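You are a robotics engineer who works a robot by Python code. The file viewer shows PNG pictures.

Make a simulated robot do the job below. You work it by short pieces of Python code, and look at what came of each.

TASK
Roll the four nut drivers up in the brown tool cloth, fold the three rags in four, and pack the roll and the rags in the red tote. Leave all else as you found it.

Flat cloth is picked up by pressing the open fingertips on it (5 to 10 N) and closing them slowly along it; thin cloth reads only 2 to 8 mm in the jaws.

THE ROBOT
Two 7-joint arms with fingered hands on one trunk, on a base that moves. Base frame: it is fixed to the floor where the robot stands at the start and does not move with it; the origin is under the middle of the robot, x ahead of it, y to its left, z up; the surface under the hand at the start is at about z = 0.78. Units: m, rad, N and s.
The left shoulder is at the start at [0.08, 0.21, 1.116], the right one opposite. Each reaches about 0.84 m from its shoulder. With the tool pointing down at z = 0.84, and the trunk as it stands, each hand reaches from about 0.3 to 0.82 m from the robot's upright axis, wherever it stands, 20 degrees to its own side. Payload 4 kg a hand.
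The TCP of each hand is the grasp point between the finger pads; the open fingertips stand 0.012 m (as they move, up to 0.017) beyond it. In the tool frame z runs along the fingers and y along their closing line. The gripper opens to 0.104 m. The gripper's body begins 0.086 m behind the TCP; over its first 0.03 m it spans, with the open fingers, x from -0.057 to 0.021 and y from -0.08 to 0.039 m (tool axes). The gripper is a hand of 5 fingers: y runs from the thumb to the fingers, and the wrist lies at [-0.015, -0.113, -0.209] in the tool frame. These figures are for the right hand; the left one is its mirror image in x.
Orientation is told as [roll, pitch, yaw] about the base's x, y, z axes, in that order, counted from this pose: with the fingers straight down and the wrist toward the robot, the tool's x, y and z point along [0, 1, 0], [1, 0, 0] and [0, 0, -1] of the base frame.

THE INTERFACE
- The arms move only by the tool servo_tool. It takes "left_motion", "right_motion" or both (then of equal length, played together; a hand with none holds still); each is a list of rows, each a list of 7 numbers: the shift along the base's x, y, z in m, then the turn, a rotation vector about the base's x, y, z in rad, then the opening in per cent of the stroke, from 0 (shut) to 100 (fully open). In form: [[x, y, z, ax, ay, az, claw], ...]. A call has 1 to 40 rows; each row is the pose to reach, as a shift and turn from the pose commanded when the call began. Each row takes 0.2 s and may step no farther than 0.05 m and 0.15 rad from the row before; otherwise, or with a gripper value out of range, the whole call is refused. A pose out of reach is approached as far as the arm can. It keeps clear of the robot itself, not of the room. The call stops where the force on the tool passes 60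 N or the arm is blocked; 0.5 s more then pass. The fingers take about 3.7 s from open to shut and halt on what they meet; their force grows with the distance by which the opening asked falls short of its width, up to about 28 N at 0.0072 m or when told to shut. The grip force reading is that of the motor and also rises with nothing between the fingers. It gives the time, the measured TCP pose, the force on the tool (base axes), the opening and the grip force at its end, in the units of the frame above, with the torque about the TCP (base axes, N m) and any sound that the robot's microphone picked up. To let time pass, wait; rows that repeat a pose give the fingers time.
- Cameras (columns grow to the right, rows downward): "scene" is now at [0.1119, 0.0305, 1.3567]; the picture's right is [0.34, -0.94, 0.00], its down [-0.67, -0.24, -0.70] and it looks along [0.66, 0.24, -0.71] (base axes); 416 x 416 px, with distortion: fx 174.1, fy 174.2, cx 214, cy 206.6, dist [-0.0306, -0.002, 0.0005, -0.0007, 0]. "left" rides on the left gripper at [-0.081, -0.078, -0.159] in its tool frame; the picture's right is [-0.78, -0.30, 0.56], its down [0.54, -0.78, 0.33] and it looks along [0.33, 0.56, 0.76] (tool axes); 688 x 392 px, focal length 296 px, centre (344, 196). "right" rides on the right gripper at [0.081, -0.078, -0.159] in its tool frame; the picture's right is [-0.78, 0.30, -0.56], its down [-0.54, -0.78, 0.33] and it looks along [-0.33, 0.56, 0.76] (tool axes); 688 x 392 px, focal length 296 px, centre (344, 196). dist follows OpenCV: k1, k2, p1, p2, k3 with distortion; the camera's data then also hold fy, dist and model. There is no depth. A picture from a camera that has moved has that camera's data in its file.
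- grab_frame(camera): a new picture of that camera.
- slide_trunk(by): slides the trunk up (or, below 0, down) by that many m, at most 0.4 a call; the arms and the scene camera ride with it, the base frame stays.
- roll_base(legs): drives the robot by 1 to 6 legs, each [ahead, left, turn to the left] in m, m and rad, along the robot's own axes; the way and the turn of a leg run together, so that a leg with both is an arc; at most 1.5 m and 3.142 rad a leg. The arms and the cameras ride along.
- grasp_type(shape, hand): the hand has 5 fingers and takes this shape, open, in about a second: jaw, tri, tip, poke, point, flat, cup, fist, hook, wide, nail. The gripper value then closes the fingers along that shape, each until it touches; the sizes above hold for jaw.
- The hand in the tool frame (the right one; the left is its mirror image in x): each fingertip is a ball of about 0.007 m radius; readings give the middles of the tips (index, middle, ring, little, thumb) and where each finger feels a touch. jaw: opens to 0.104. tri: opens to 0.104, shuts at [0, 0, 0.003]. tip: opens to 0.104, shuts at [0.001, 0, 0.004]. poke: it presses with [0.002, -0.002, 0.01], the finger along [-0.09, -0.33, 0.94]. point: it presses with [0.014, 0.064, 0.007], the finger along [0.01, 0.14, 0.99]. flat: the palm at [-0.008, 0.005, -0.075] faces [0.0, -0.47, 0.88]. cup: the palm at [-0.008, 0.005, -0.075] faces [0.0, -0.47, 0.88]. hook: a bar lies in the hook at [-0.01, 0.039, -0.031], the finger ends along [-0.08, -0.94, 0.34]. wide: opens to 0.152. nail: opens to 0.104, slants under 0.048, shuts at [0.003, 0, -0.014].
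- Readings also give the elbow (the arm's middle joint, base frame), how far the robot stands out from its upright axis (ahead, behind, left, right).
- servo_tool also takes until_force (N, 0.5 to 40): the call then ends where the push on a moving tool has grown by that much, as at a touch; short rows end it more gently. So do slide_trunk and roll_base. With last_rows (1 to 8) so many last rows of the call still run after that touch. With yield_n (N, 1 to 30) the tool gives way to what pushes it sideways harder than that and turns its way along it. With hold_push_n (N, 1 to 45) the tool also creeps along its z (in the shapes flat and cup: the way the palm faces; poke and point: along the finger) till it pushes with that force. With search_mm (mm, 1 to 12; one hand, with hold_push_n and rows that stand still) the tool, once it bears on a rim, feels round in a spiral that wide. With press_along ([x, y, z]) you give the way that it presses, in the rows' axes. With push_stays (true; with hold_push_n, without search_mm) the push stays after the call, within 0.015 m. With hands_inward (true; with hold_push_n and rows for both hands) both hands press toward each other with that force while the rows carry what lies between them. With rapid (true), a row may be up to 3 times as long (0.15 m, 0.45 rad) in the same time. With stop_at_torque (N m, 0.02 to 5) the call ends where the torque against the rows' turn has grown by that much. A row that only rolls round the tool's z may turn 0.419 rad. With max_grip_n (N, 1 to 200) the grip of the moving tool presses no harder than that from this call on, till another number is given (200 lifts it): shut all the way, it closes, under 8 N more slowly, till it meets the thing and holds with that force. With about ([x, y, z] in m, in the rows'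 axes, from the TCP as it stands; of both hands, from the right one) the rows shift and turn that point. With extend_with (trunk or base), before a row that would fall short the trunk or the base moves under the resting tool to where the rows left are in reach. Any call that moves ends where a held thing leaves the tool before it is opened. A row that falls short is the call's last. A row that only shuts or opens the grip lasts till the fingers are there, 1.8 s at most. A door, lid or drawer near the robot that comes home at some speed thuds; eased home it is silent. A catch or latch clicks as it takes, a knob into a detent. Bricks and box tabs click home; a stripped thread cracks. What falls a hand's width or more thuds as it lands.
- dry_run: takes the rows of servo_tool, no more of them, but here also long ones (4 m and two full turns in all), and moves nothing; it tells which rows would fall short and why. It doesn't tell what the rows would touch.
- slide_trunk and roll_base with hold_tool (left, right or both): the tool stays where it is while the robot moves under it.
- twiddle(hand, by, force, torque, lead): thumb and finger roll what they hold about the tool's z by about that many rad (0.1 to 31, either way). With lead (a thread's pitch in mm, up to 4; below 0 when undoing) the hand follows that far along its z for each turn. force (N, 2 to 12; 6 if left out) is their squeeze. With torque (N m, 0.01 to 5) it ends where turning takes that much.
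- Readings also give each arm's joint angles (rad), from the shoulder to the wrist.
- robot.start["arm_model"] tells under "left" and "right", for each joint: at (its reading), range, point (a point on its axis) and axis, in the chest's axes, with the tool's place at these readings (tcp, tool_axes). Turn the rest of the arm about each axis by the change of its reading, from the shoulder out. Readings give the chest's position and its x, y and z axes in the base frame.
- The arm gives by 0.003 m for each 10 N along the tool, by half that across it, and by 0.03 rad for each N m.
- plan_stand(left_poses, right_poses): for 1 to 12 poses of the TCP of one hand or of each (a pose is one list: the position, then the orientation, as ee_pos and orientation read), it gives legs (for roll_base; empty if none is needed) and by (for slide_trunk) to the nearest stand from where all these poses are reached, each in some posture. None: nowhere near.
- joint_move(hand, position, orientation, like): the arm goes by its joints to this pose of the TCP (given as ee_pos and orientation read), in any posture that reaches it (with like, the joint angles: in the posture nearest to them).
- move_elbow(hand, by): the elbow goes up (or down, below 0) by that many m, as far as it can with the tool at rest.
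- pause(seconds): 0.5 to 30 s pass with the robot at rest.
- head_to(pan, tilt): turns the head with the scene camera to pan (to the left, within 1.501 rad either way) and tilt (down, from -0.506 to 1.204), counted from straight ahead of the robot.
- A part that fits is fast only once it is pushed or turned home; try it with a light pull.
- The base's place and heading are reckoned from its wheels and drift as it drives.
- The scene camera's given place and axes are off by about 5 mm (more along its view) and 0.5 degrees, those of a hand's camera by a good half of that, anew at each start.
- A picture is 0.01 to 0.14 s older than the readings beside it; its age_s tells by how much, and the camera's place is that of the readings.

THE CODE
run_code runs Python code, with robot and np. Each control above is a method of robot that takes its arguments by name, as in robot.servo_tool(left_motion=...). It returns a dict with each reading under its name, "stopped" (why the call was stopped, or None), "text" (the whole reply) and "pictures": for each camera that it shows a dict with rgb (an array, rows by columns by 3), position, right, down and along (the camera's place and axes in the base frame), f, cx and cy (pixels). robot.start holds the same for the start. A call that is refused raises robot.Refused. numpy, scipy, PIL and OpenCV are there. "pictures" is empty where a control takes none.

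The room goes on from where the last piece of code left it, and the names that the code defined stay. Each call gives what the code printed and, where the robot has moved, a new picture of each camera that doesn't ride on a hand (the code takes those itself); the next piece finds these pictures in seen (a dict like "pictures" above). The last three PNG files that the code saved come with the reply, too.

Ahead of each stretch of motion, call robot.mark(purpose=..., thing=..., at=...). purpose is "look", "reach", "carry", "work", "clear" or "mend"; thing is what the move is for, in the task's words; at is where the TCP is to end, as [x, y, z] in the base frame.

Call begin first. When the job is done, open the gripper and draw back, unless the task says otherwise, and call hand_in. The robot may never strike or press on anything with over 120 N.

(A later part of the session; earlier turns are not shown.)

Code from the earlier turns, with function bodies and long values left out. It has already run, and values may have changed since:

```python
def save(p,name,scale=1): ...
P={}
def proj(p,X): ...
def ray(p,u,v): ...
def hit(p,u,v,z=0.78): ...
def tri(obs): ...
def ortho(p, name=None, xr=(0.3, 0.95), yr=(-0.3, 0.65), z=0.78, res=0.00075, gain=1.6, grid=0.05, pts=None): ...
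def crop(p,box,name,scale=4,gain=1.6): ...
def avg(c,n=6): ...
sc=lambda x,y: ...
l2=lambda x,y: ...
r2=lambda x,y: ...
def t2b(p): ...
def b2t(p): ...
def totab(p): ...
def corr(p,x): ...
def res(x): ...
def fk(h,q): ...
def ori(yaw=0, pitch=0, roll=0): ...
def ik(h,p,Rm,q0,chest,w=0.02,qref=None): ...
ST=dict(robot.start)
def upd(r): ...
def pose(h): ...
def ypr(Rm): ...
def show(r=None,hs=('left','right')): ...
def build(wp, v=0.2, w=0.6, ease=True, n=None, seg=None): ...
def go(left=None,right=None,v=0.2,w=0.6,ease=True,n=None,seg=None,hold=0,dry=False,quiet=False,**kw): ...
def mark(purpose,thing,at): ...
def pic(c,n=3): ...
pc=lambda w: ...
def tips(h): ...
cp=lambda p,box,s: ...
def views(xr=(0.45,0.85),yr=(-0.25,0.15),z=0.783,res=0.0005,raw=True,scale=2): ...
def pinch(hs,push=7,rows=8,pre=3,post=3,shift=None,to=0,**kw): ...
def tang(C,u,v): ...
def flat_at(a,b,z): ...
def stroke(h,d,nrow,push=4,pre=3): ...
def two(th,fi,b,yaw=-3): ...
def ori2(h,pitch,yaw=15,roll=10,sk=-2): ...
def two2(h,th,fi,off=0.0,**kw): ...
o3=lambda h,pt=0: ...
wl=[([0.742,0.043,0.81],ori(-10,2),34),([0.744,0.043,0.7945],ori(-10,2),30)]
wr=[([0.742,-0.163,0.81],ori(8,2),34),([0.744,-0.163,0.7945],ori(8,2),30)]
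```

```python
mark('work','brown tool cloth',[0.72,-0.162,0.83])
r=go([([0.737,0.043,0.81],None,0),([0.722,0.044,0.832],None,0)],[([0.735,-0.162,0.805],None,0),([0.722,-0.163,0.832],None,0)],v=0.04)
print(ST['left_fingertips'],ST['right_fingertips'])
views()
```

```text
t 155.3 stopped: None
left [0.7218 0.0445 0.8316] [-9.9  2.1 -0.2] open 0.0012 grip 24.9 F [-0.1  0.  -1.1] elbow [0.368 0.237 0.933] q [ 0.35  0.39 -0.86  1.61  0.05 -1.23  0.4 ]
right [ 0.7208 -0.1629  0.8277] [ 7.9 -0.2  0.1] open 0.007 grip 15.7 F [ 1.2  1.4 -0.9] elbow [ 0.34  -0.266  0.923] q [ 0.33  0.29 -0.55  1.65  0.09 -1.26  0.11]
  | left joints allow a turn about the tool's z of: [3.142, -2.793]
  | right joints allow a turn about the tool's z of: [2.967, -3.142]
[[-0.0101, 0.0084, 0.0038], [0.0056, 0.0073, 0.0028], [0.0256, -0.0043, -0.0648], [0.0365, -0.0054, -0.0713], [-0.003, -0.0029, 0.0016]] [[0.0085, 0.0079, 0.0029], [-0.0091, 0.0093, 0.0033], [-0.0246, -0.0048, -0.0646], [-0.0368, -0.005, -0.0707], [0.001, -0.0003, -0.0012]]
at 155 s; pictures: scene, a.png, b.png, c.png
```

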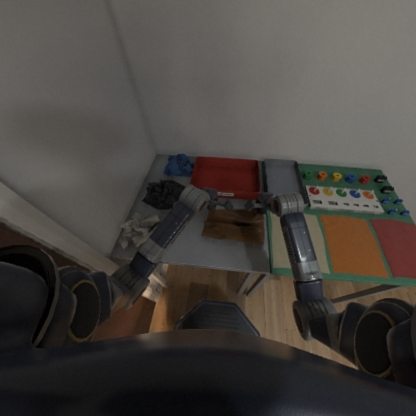

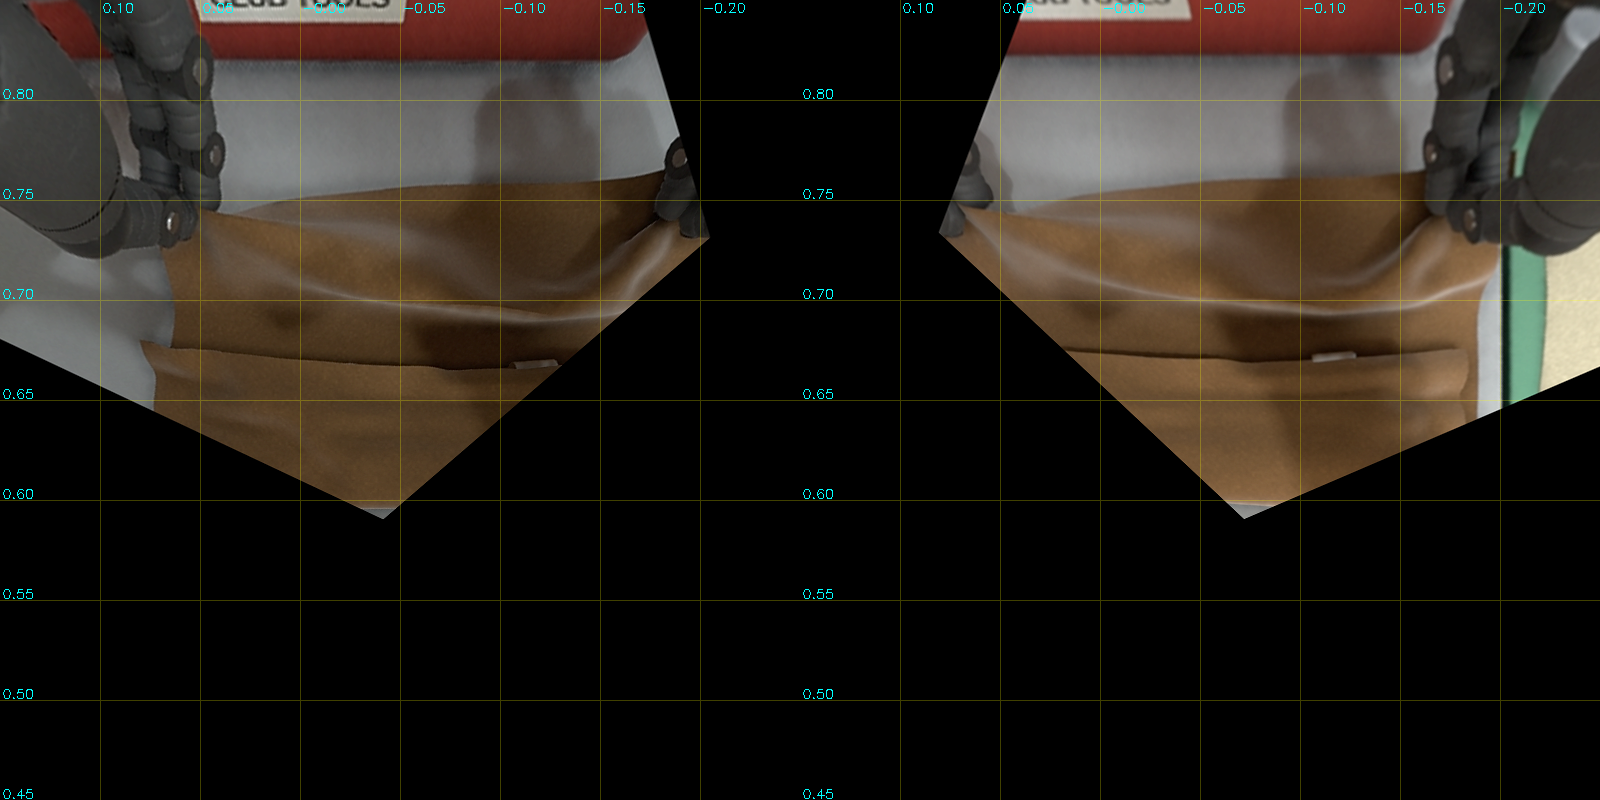

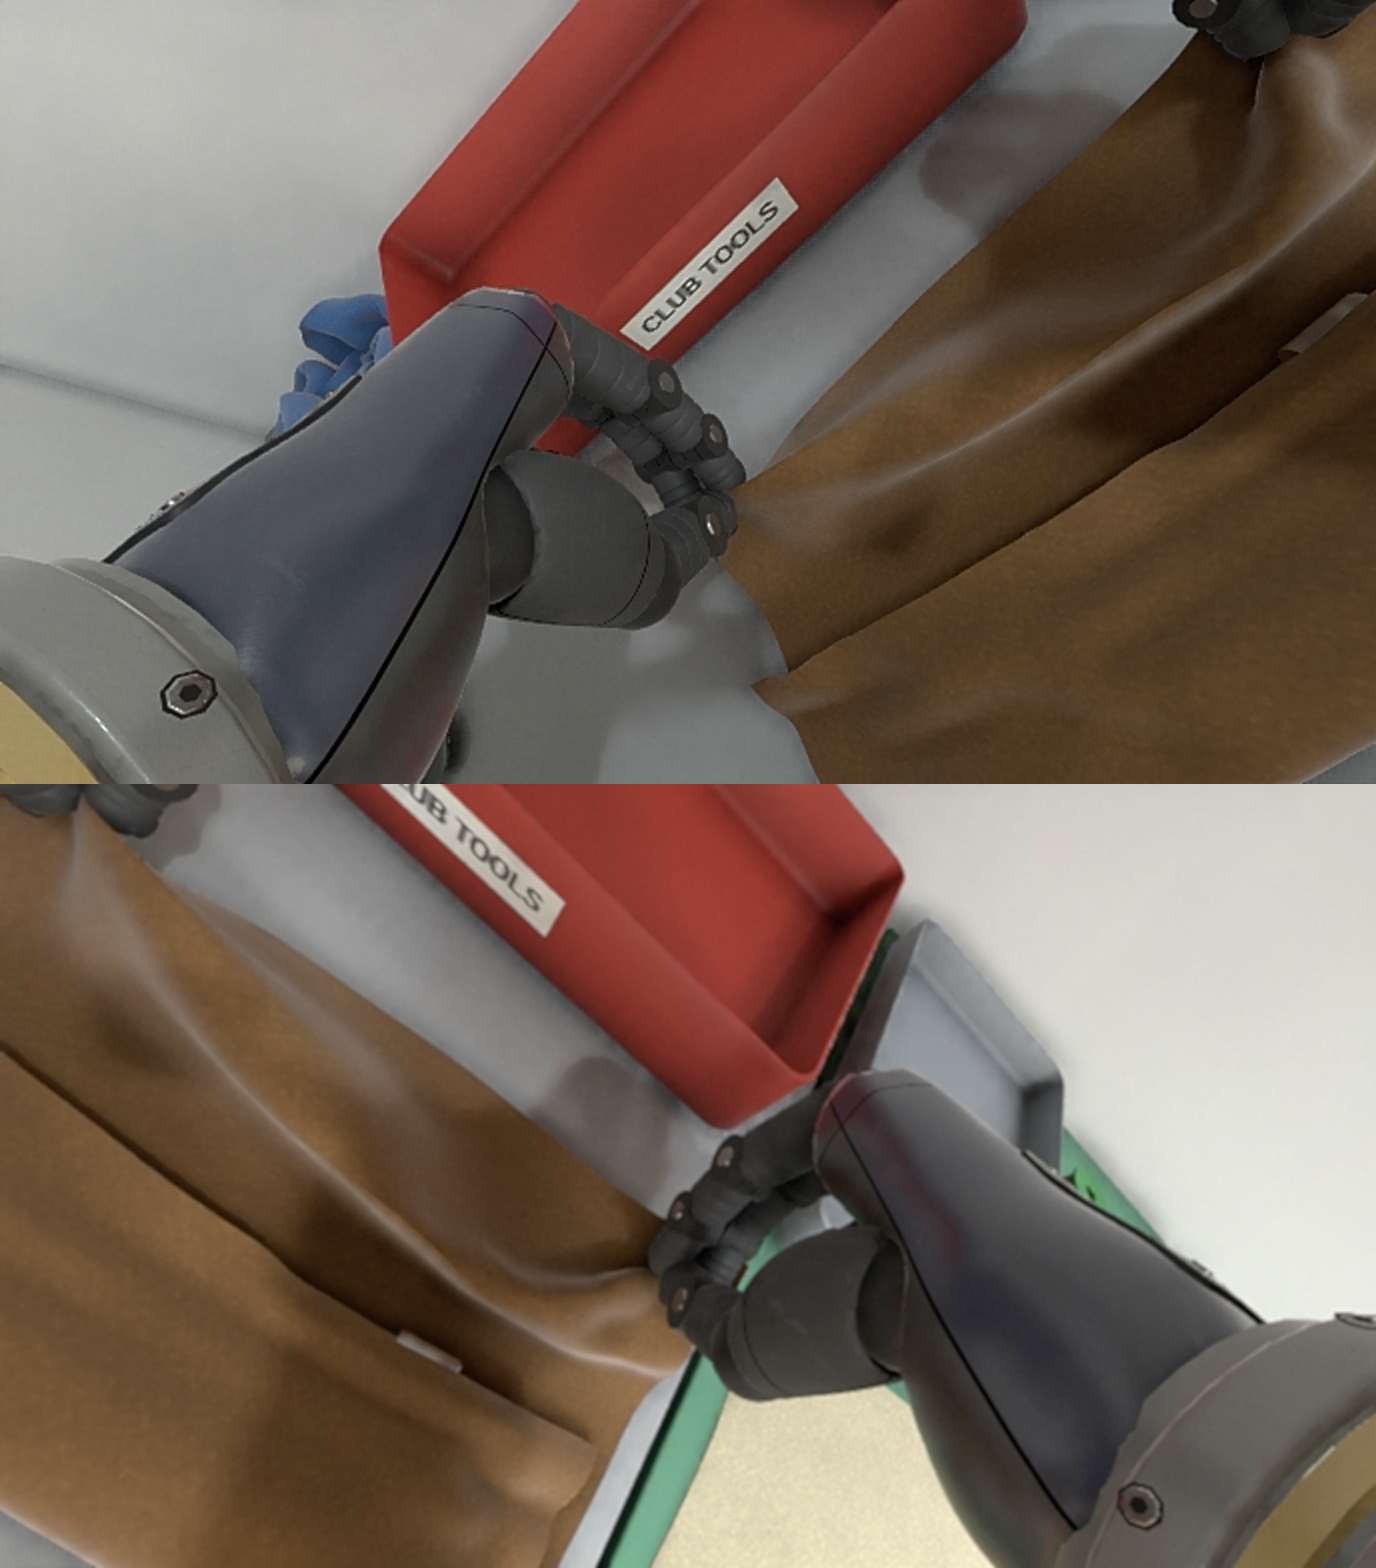

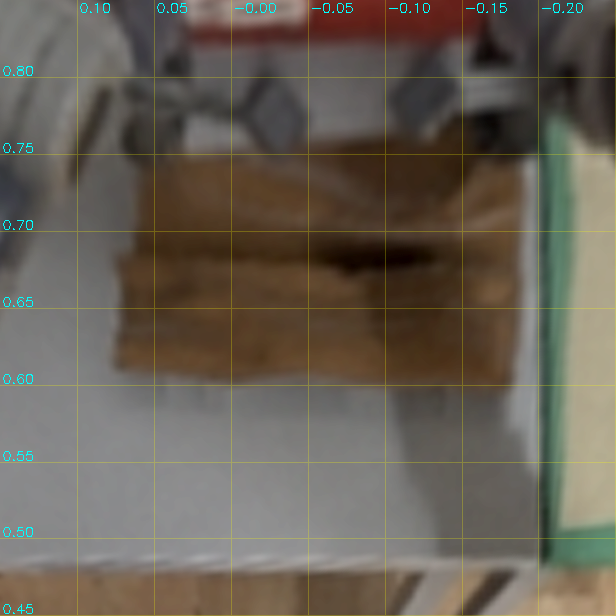

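```python
mark('work','brown tool cloth',[0.625,-0.165,0.85])
path=[(0.70,0.856,2),(0.665,0.868,6),(0.625,0.855,12)]
r=go([([a,0.047,z],ori(-10,2+pt),0) for a,z,pt in path],[([a-0.003,-0.166,z-0.002],ori(8,pt),0) for a,z,pt in path],v=0.045)
views()
```

```text
t 158.5 stopped: None
left [0.6255 0.0467 0.8555] [-10.   14.2   0.3] open 0.0012 grip 25.1 F [-0.  -0.6  0.8] elbow [0.194 0.159 0.928] q [ 0.5  -0.25 -0.84  2.02 -0.28 -0.96  0.1 ]
right [ 0.6225 -0.166   0.8536] [ 8.2 12.3  0. ] open 0.007 grip 15.1 F [1.5 2.5 0.9] elbow [ 0.187 -0.204  0.931] q [ 0.41 -0.26 -0.47  2.09 -0.   -1.   -0.15]
  | left joints allow a turn about the tool's z of: [4.538, -2.443]
  | right joints allow a turn about the tool's z of: [1.396, -4.363]
at 159 s; pictures: scene, a.png, b.png, c.png
```

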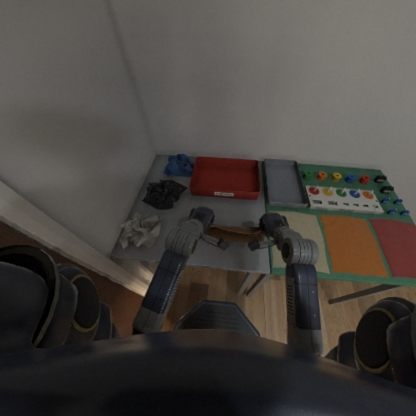

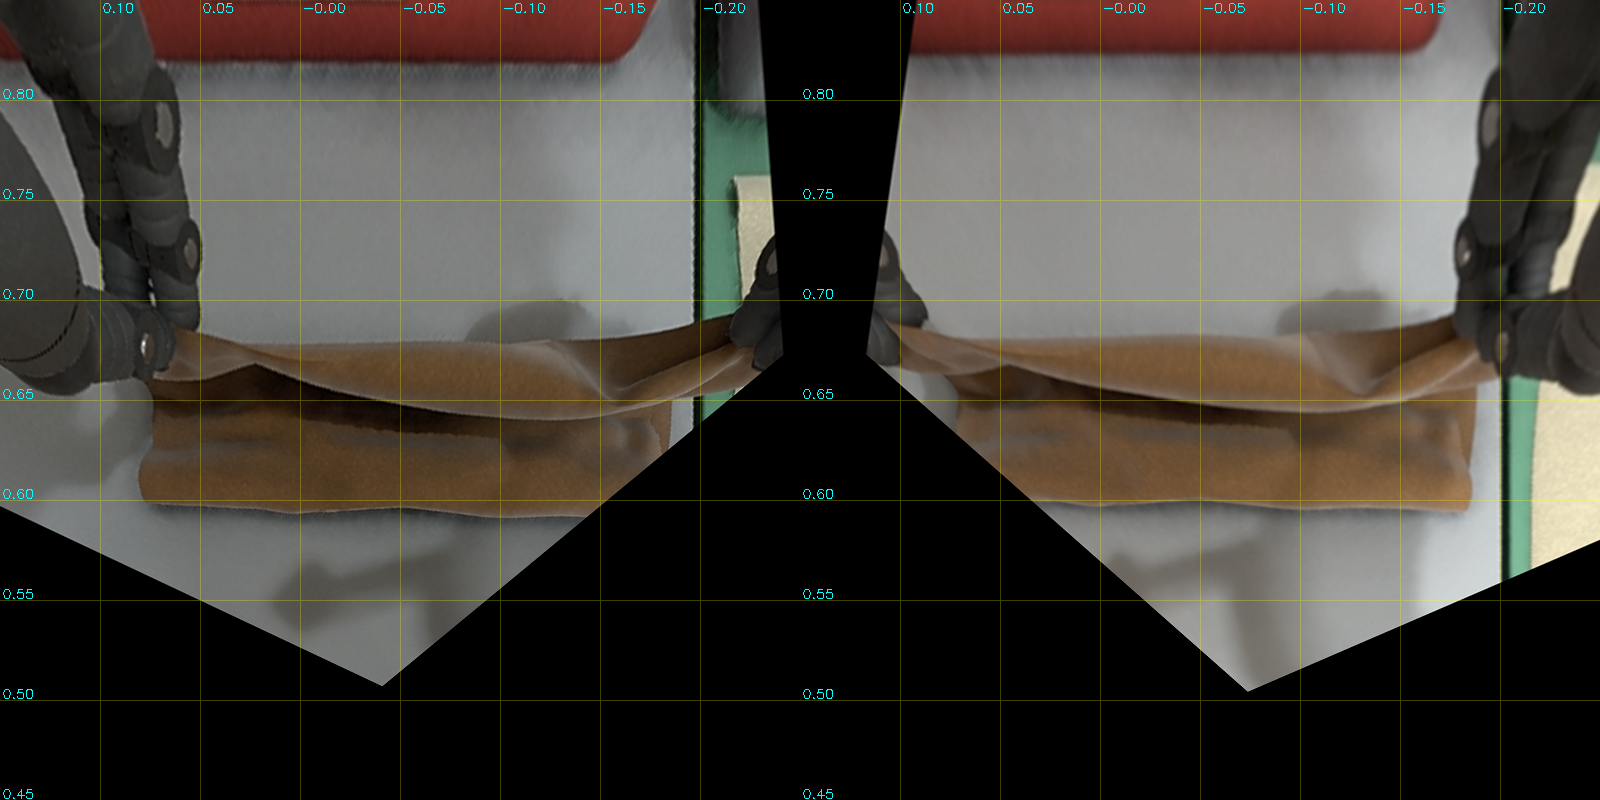

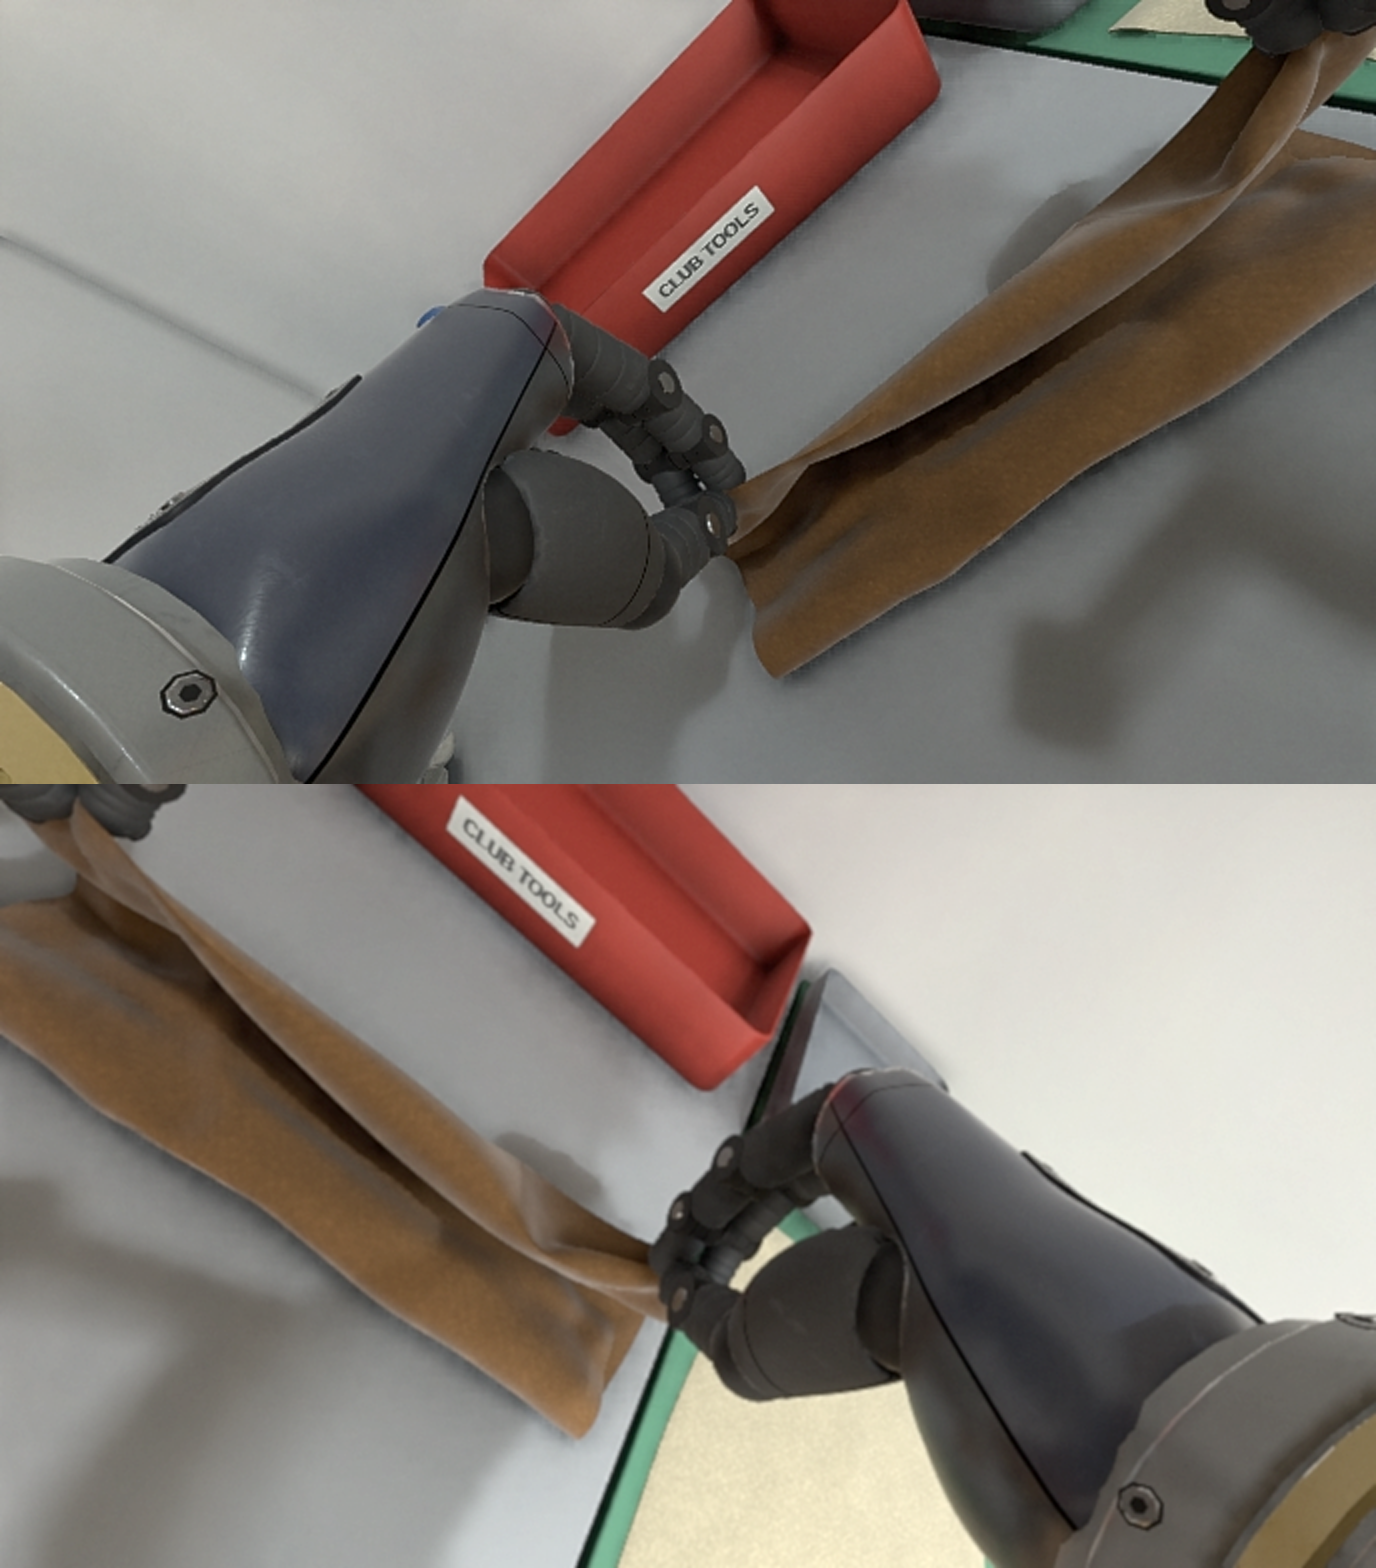

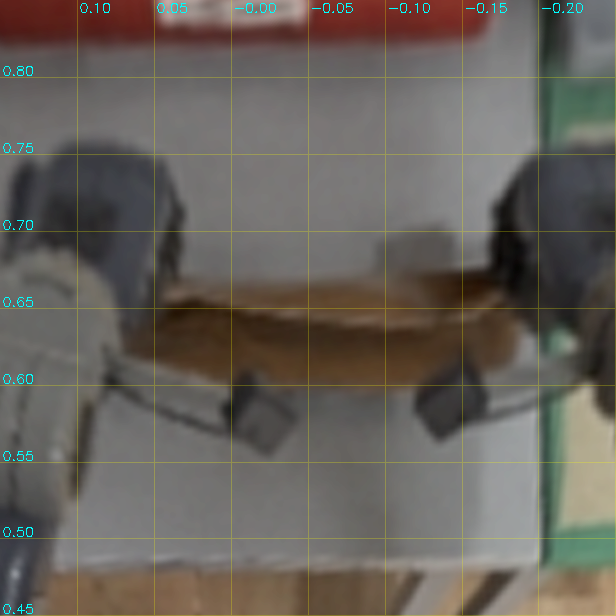

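```python
mark('work','brown tool cloth',[0.562,-0.168,0.808])
path=[(0.595,0.84,16),(0.572,0.82,18),(0.562,0.806,18)]
r=go([([a,0.050,z],ori(-10,2+pt),0) for a,z,pt in path],[([a-0.002,-0.168,z-0.001],ori(8,pt),0) for a,z,pt in path],v=0.035)
views()
```

```text
t 161.5 stopped: None
left [0.5615 0.0495 0.8059] [-10.   19.7  -0.2] open 0.0012 grip 25.2 F [-1.2 -1.1 -0.5] elbow [0.092 0.134 0.985] q [ 0.33 -0.64 -0.53  2.   -0.25 -0.45 -0.06]
right [ 0.559  -0.1686  0.8046] [ 7.8 17.7 -0.1] open 0.007 grip 15.9 F [2.5 2.3 1. ] elbow [ 0.091 -0.182  0.985] q [ 0.29 -0.63 -0.25  2.07  0.18 -0.53 -0.41]
  | left joints allow a turn about the tool's z of: [2.269, 0.0]
  | right joints allow a turn about the tool's z of: [0.0, -2.094]
at 162 s; pictures: scene, a.png, b.png, c.png
```

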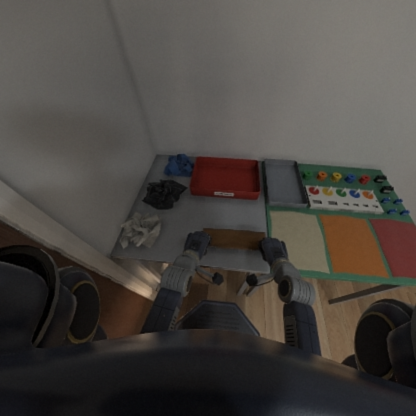

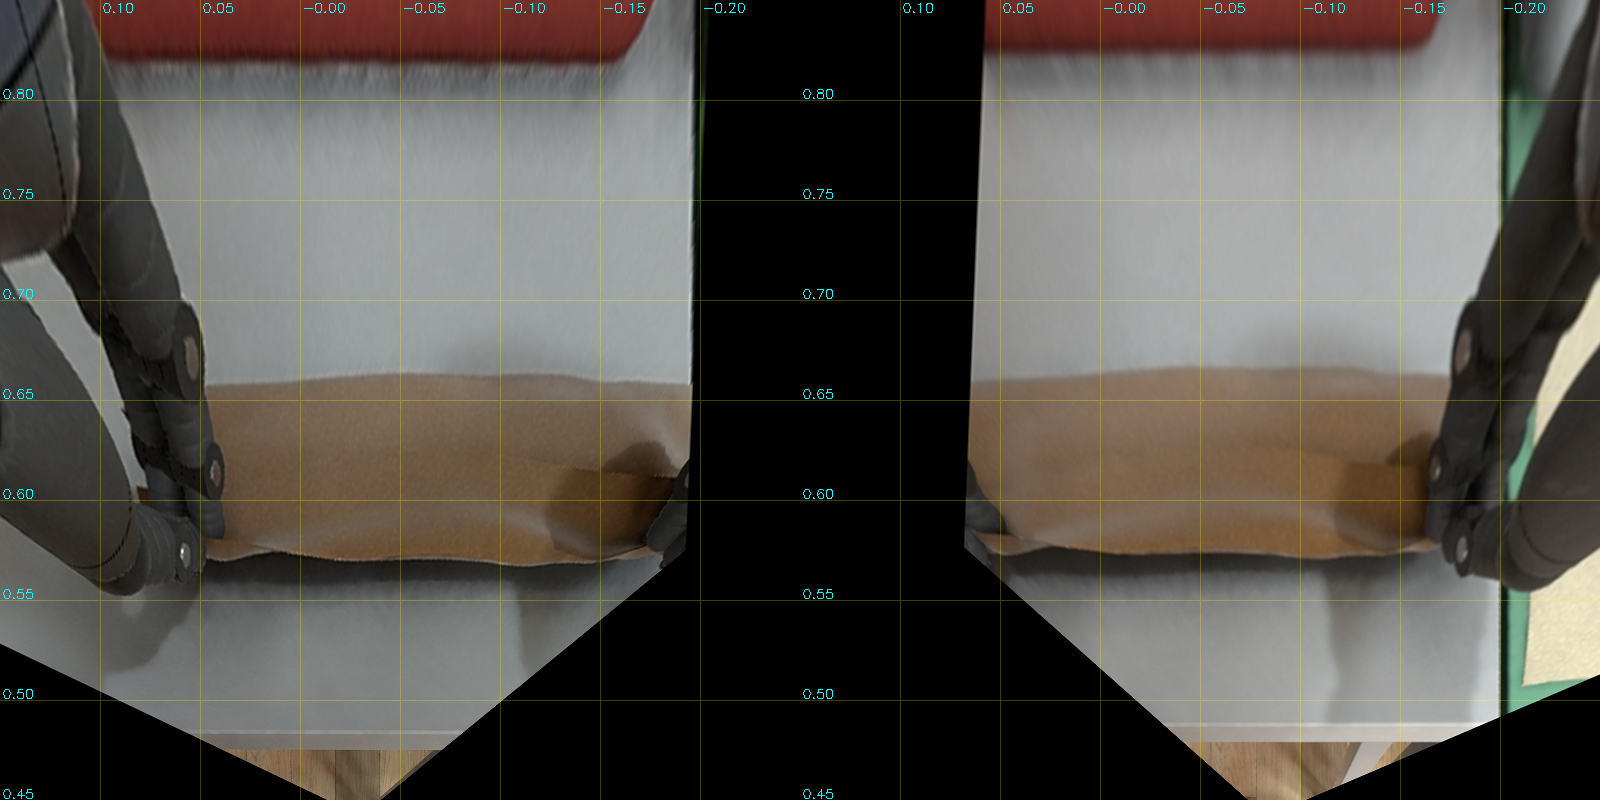

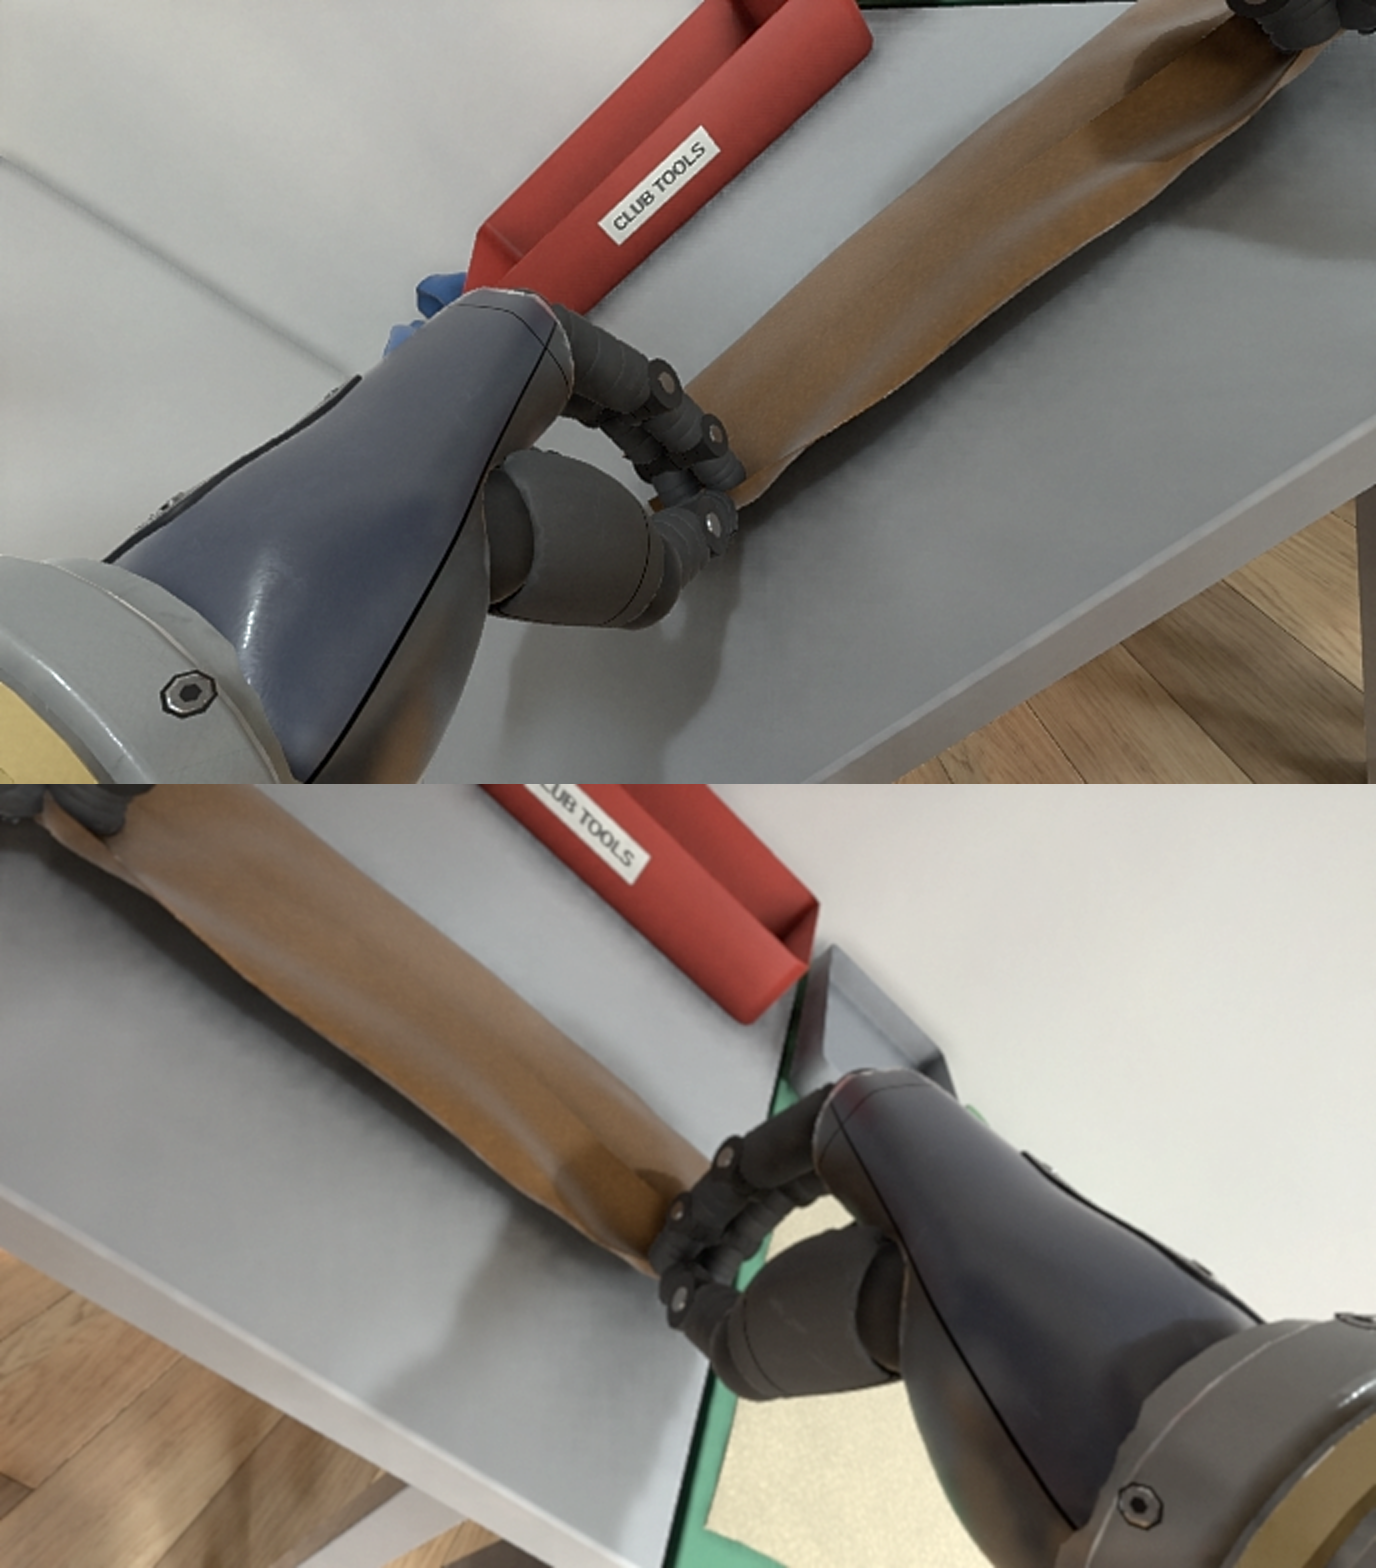

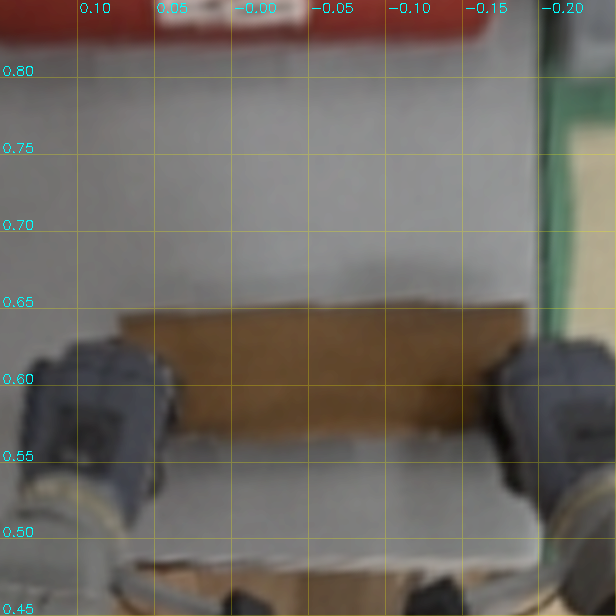

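```python
mark('work','brown tool cloth',[0.59,-0.168,0.796])
path=[(0.566,0.798,16),(0.578,0.7965,14),(0.591,0.7965,12)]
r=go([([a,0.050,z],ori(-10,2+pt),0) for a,z,pt in path],[([a-0.001,-0.168,z],ori(8,pt),0) for a,z,pt in path],v=0.025)
views()
```

```text
t 163.6 stopped: None
left [0.591  0.0505 0.7961] [-9.9 14.3 -0.2] open 0.0012 grip 24.9 F [-3.7 -0.3  0. ] elbow [0.136 0.134 0.955] q [ 0.44 -0.47 -0.65  1.94 -0.24 -0.66 -0.04]
right [ 0.5906 -0.1676  0.7965] [ 8.1 12.4  0.2] open 0.0067 grip 16.3 F [-0.3  0.8  0.4] elbow [ 0.139 -0.185  0.954] q [ 0.39 -0.45 -0.36  2.    0.08 -0.74 -0.3 ]
  | left joints allow a turn about the tool's z of: [5.061, 0.0]
  | right joints allow a turn about the tool's z of: [0.175, -2.094]
at 164 s; pictures: scene, a.png, b.png, c.png
```

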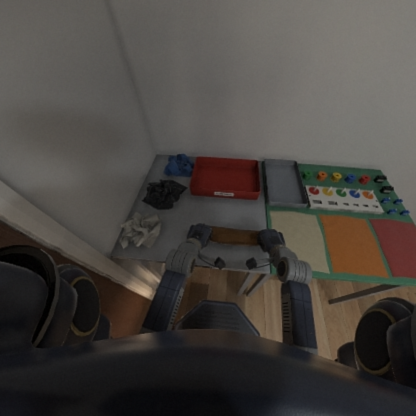

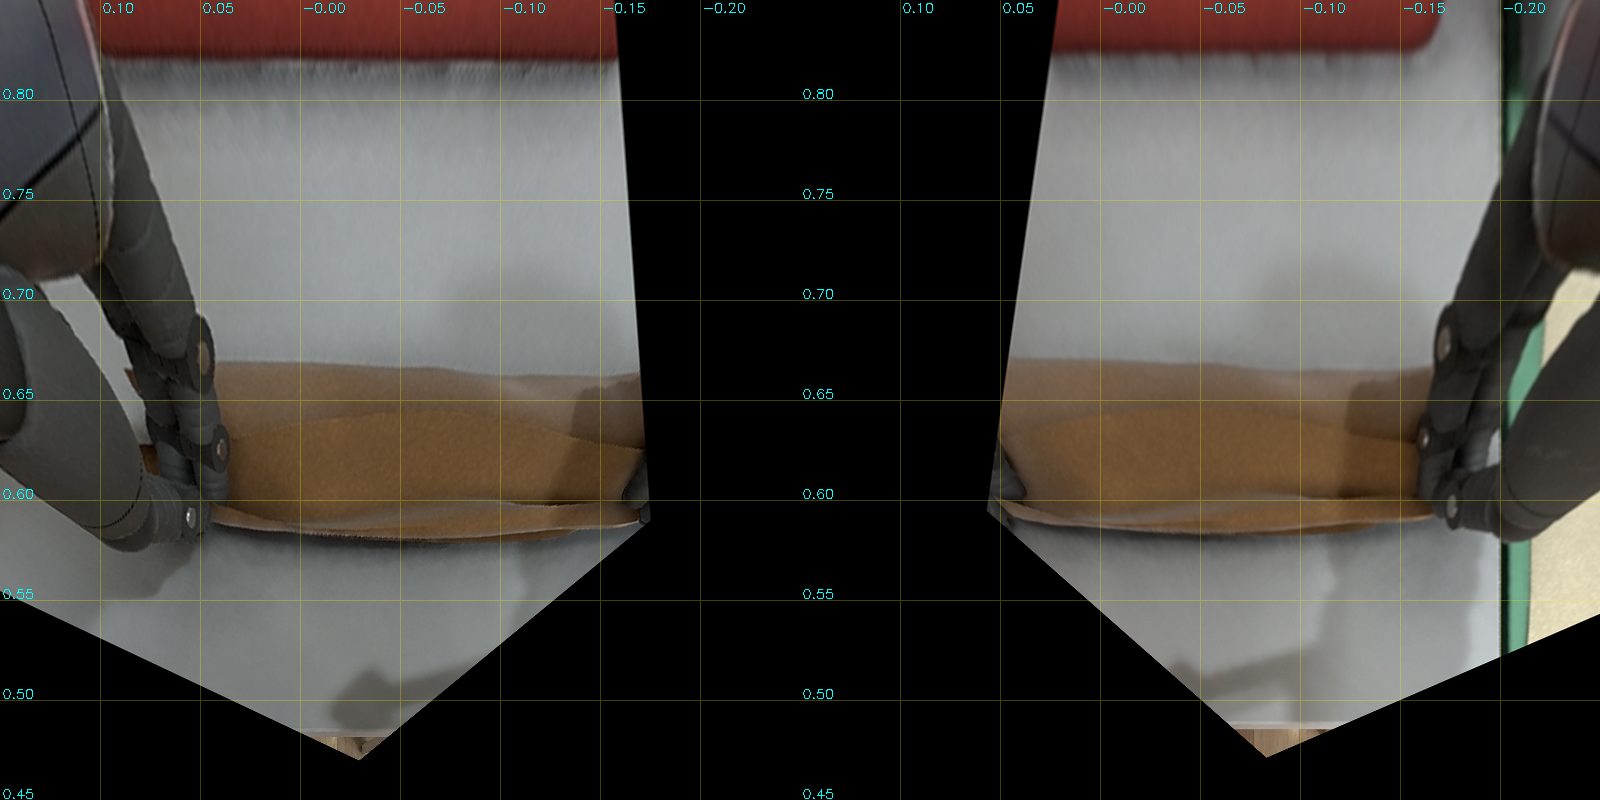

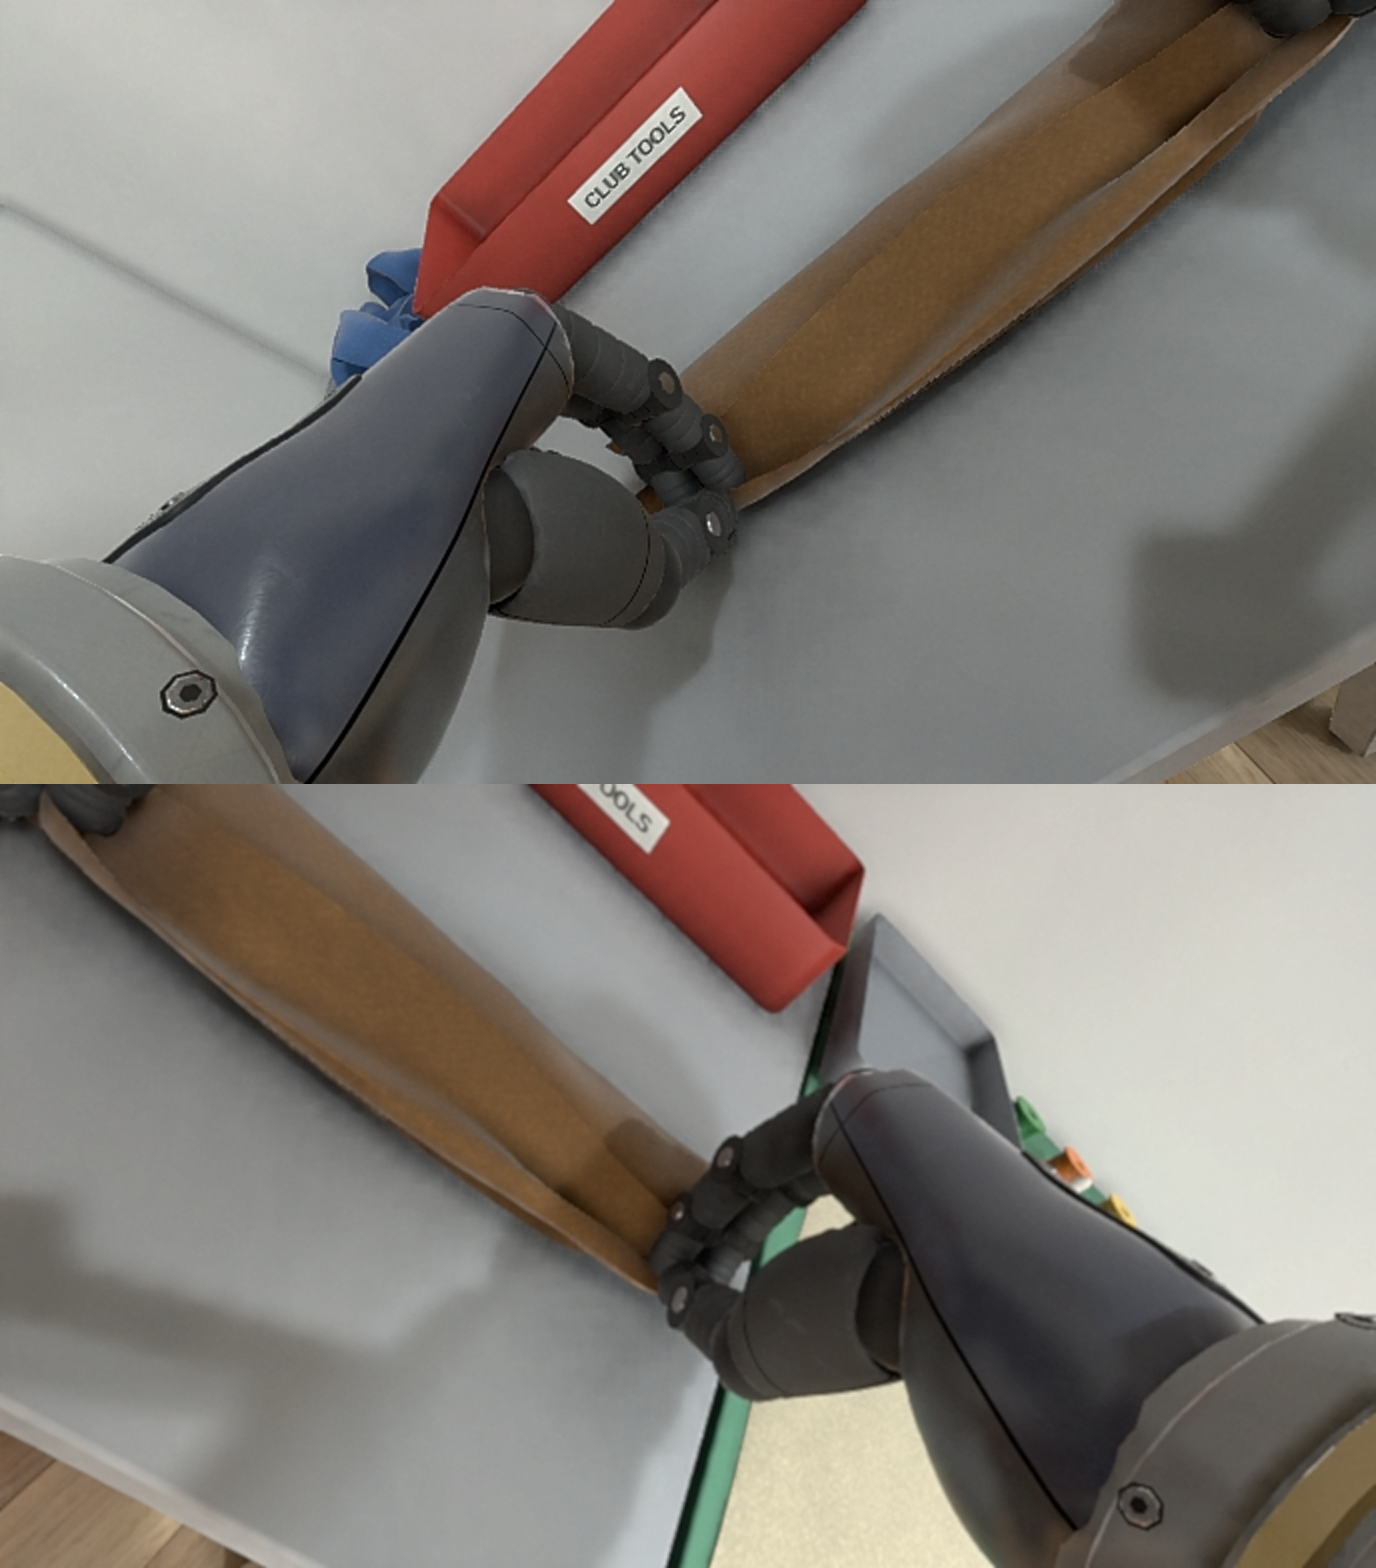

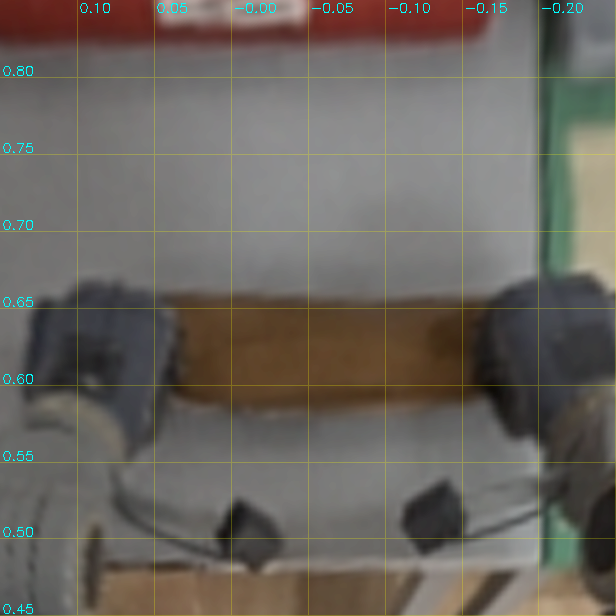

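```python
mark('clear','brown tool cloth',[0.615,-0.12,0.85])
pl,Rl=pose('left');pr,Rr=pose('right')
go([(pl+[-0.004,0,0.001],None,13)],[(pr+[-0.004,0,0.001],None,13)],n=2,ease=False,hold=1,quiet=True)
wl=[(pl+[-0.006,0.002,0.025],None,18),([0.60,0.035,0.85],ori2('left',0,yaw=13,roll=5,sk=0),35),([0.625,0.008,0.85],ori2('left',-22,sk=0),50)]
wr=[(pr+[-0.006,-0.002,0.025],None,18),([0.60,-0.15,0.85],ori2('right',0,yaw=13,roll=5,sk=0),35),([0.625,-0.118,0.85],ori2('right',-22,sk=0),50)]
r=go(wl,wr,v=0.08)
views()
```

```text
t 167.1 stopped: None
left [0.6252 0.0075 0.8505] [-16.5 -21.5 -15.9] open 0.051 grip 0.0 F [-1.4 -0.4  0.4] elbow [0.39  0.241 0.943] q [ 0.32  0.48 -0.82  1.66  0.5  -1.62  0.47]
right [ 0.6247 -0.1177  0.8502] [ 16.2 -21.4  15.6] open 0.051 grip 0.0 F [ 1.3 -1.   0.3] elbow [ 0.358 -0.267  0.928] q [ 0.29  0.35 -0.49  1.72  0.41 -1.73  0.18]
  | left joints allow a turn about the tool's z of: [2.269, -0.873]
  | right joints allow a turn about the tool's z of: [0.698, -2.269]
at 167 s; pictures: scene, a.png, b.png, c.png
```

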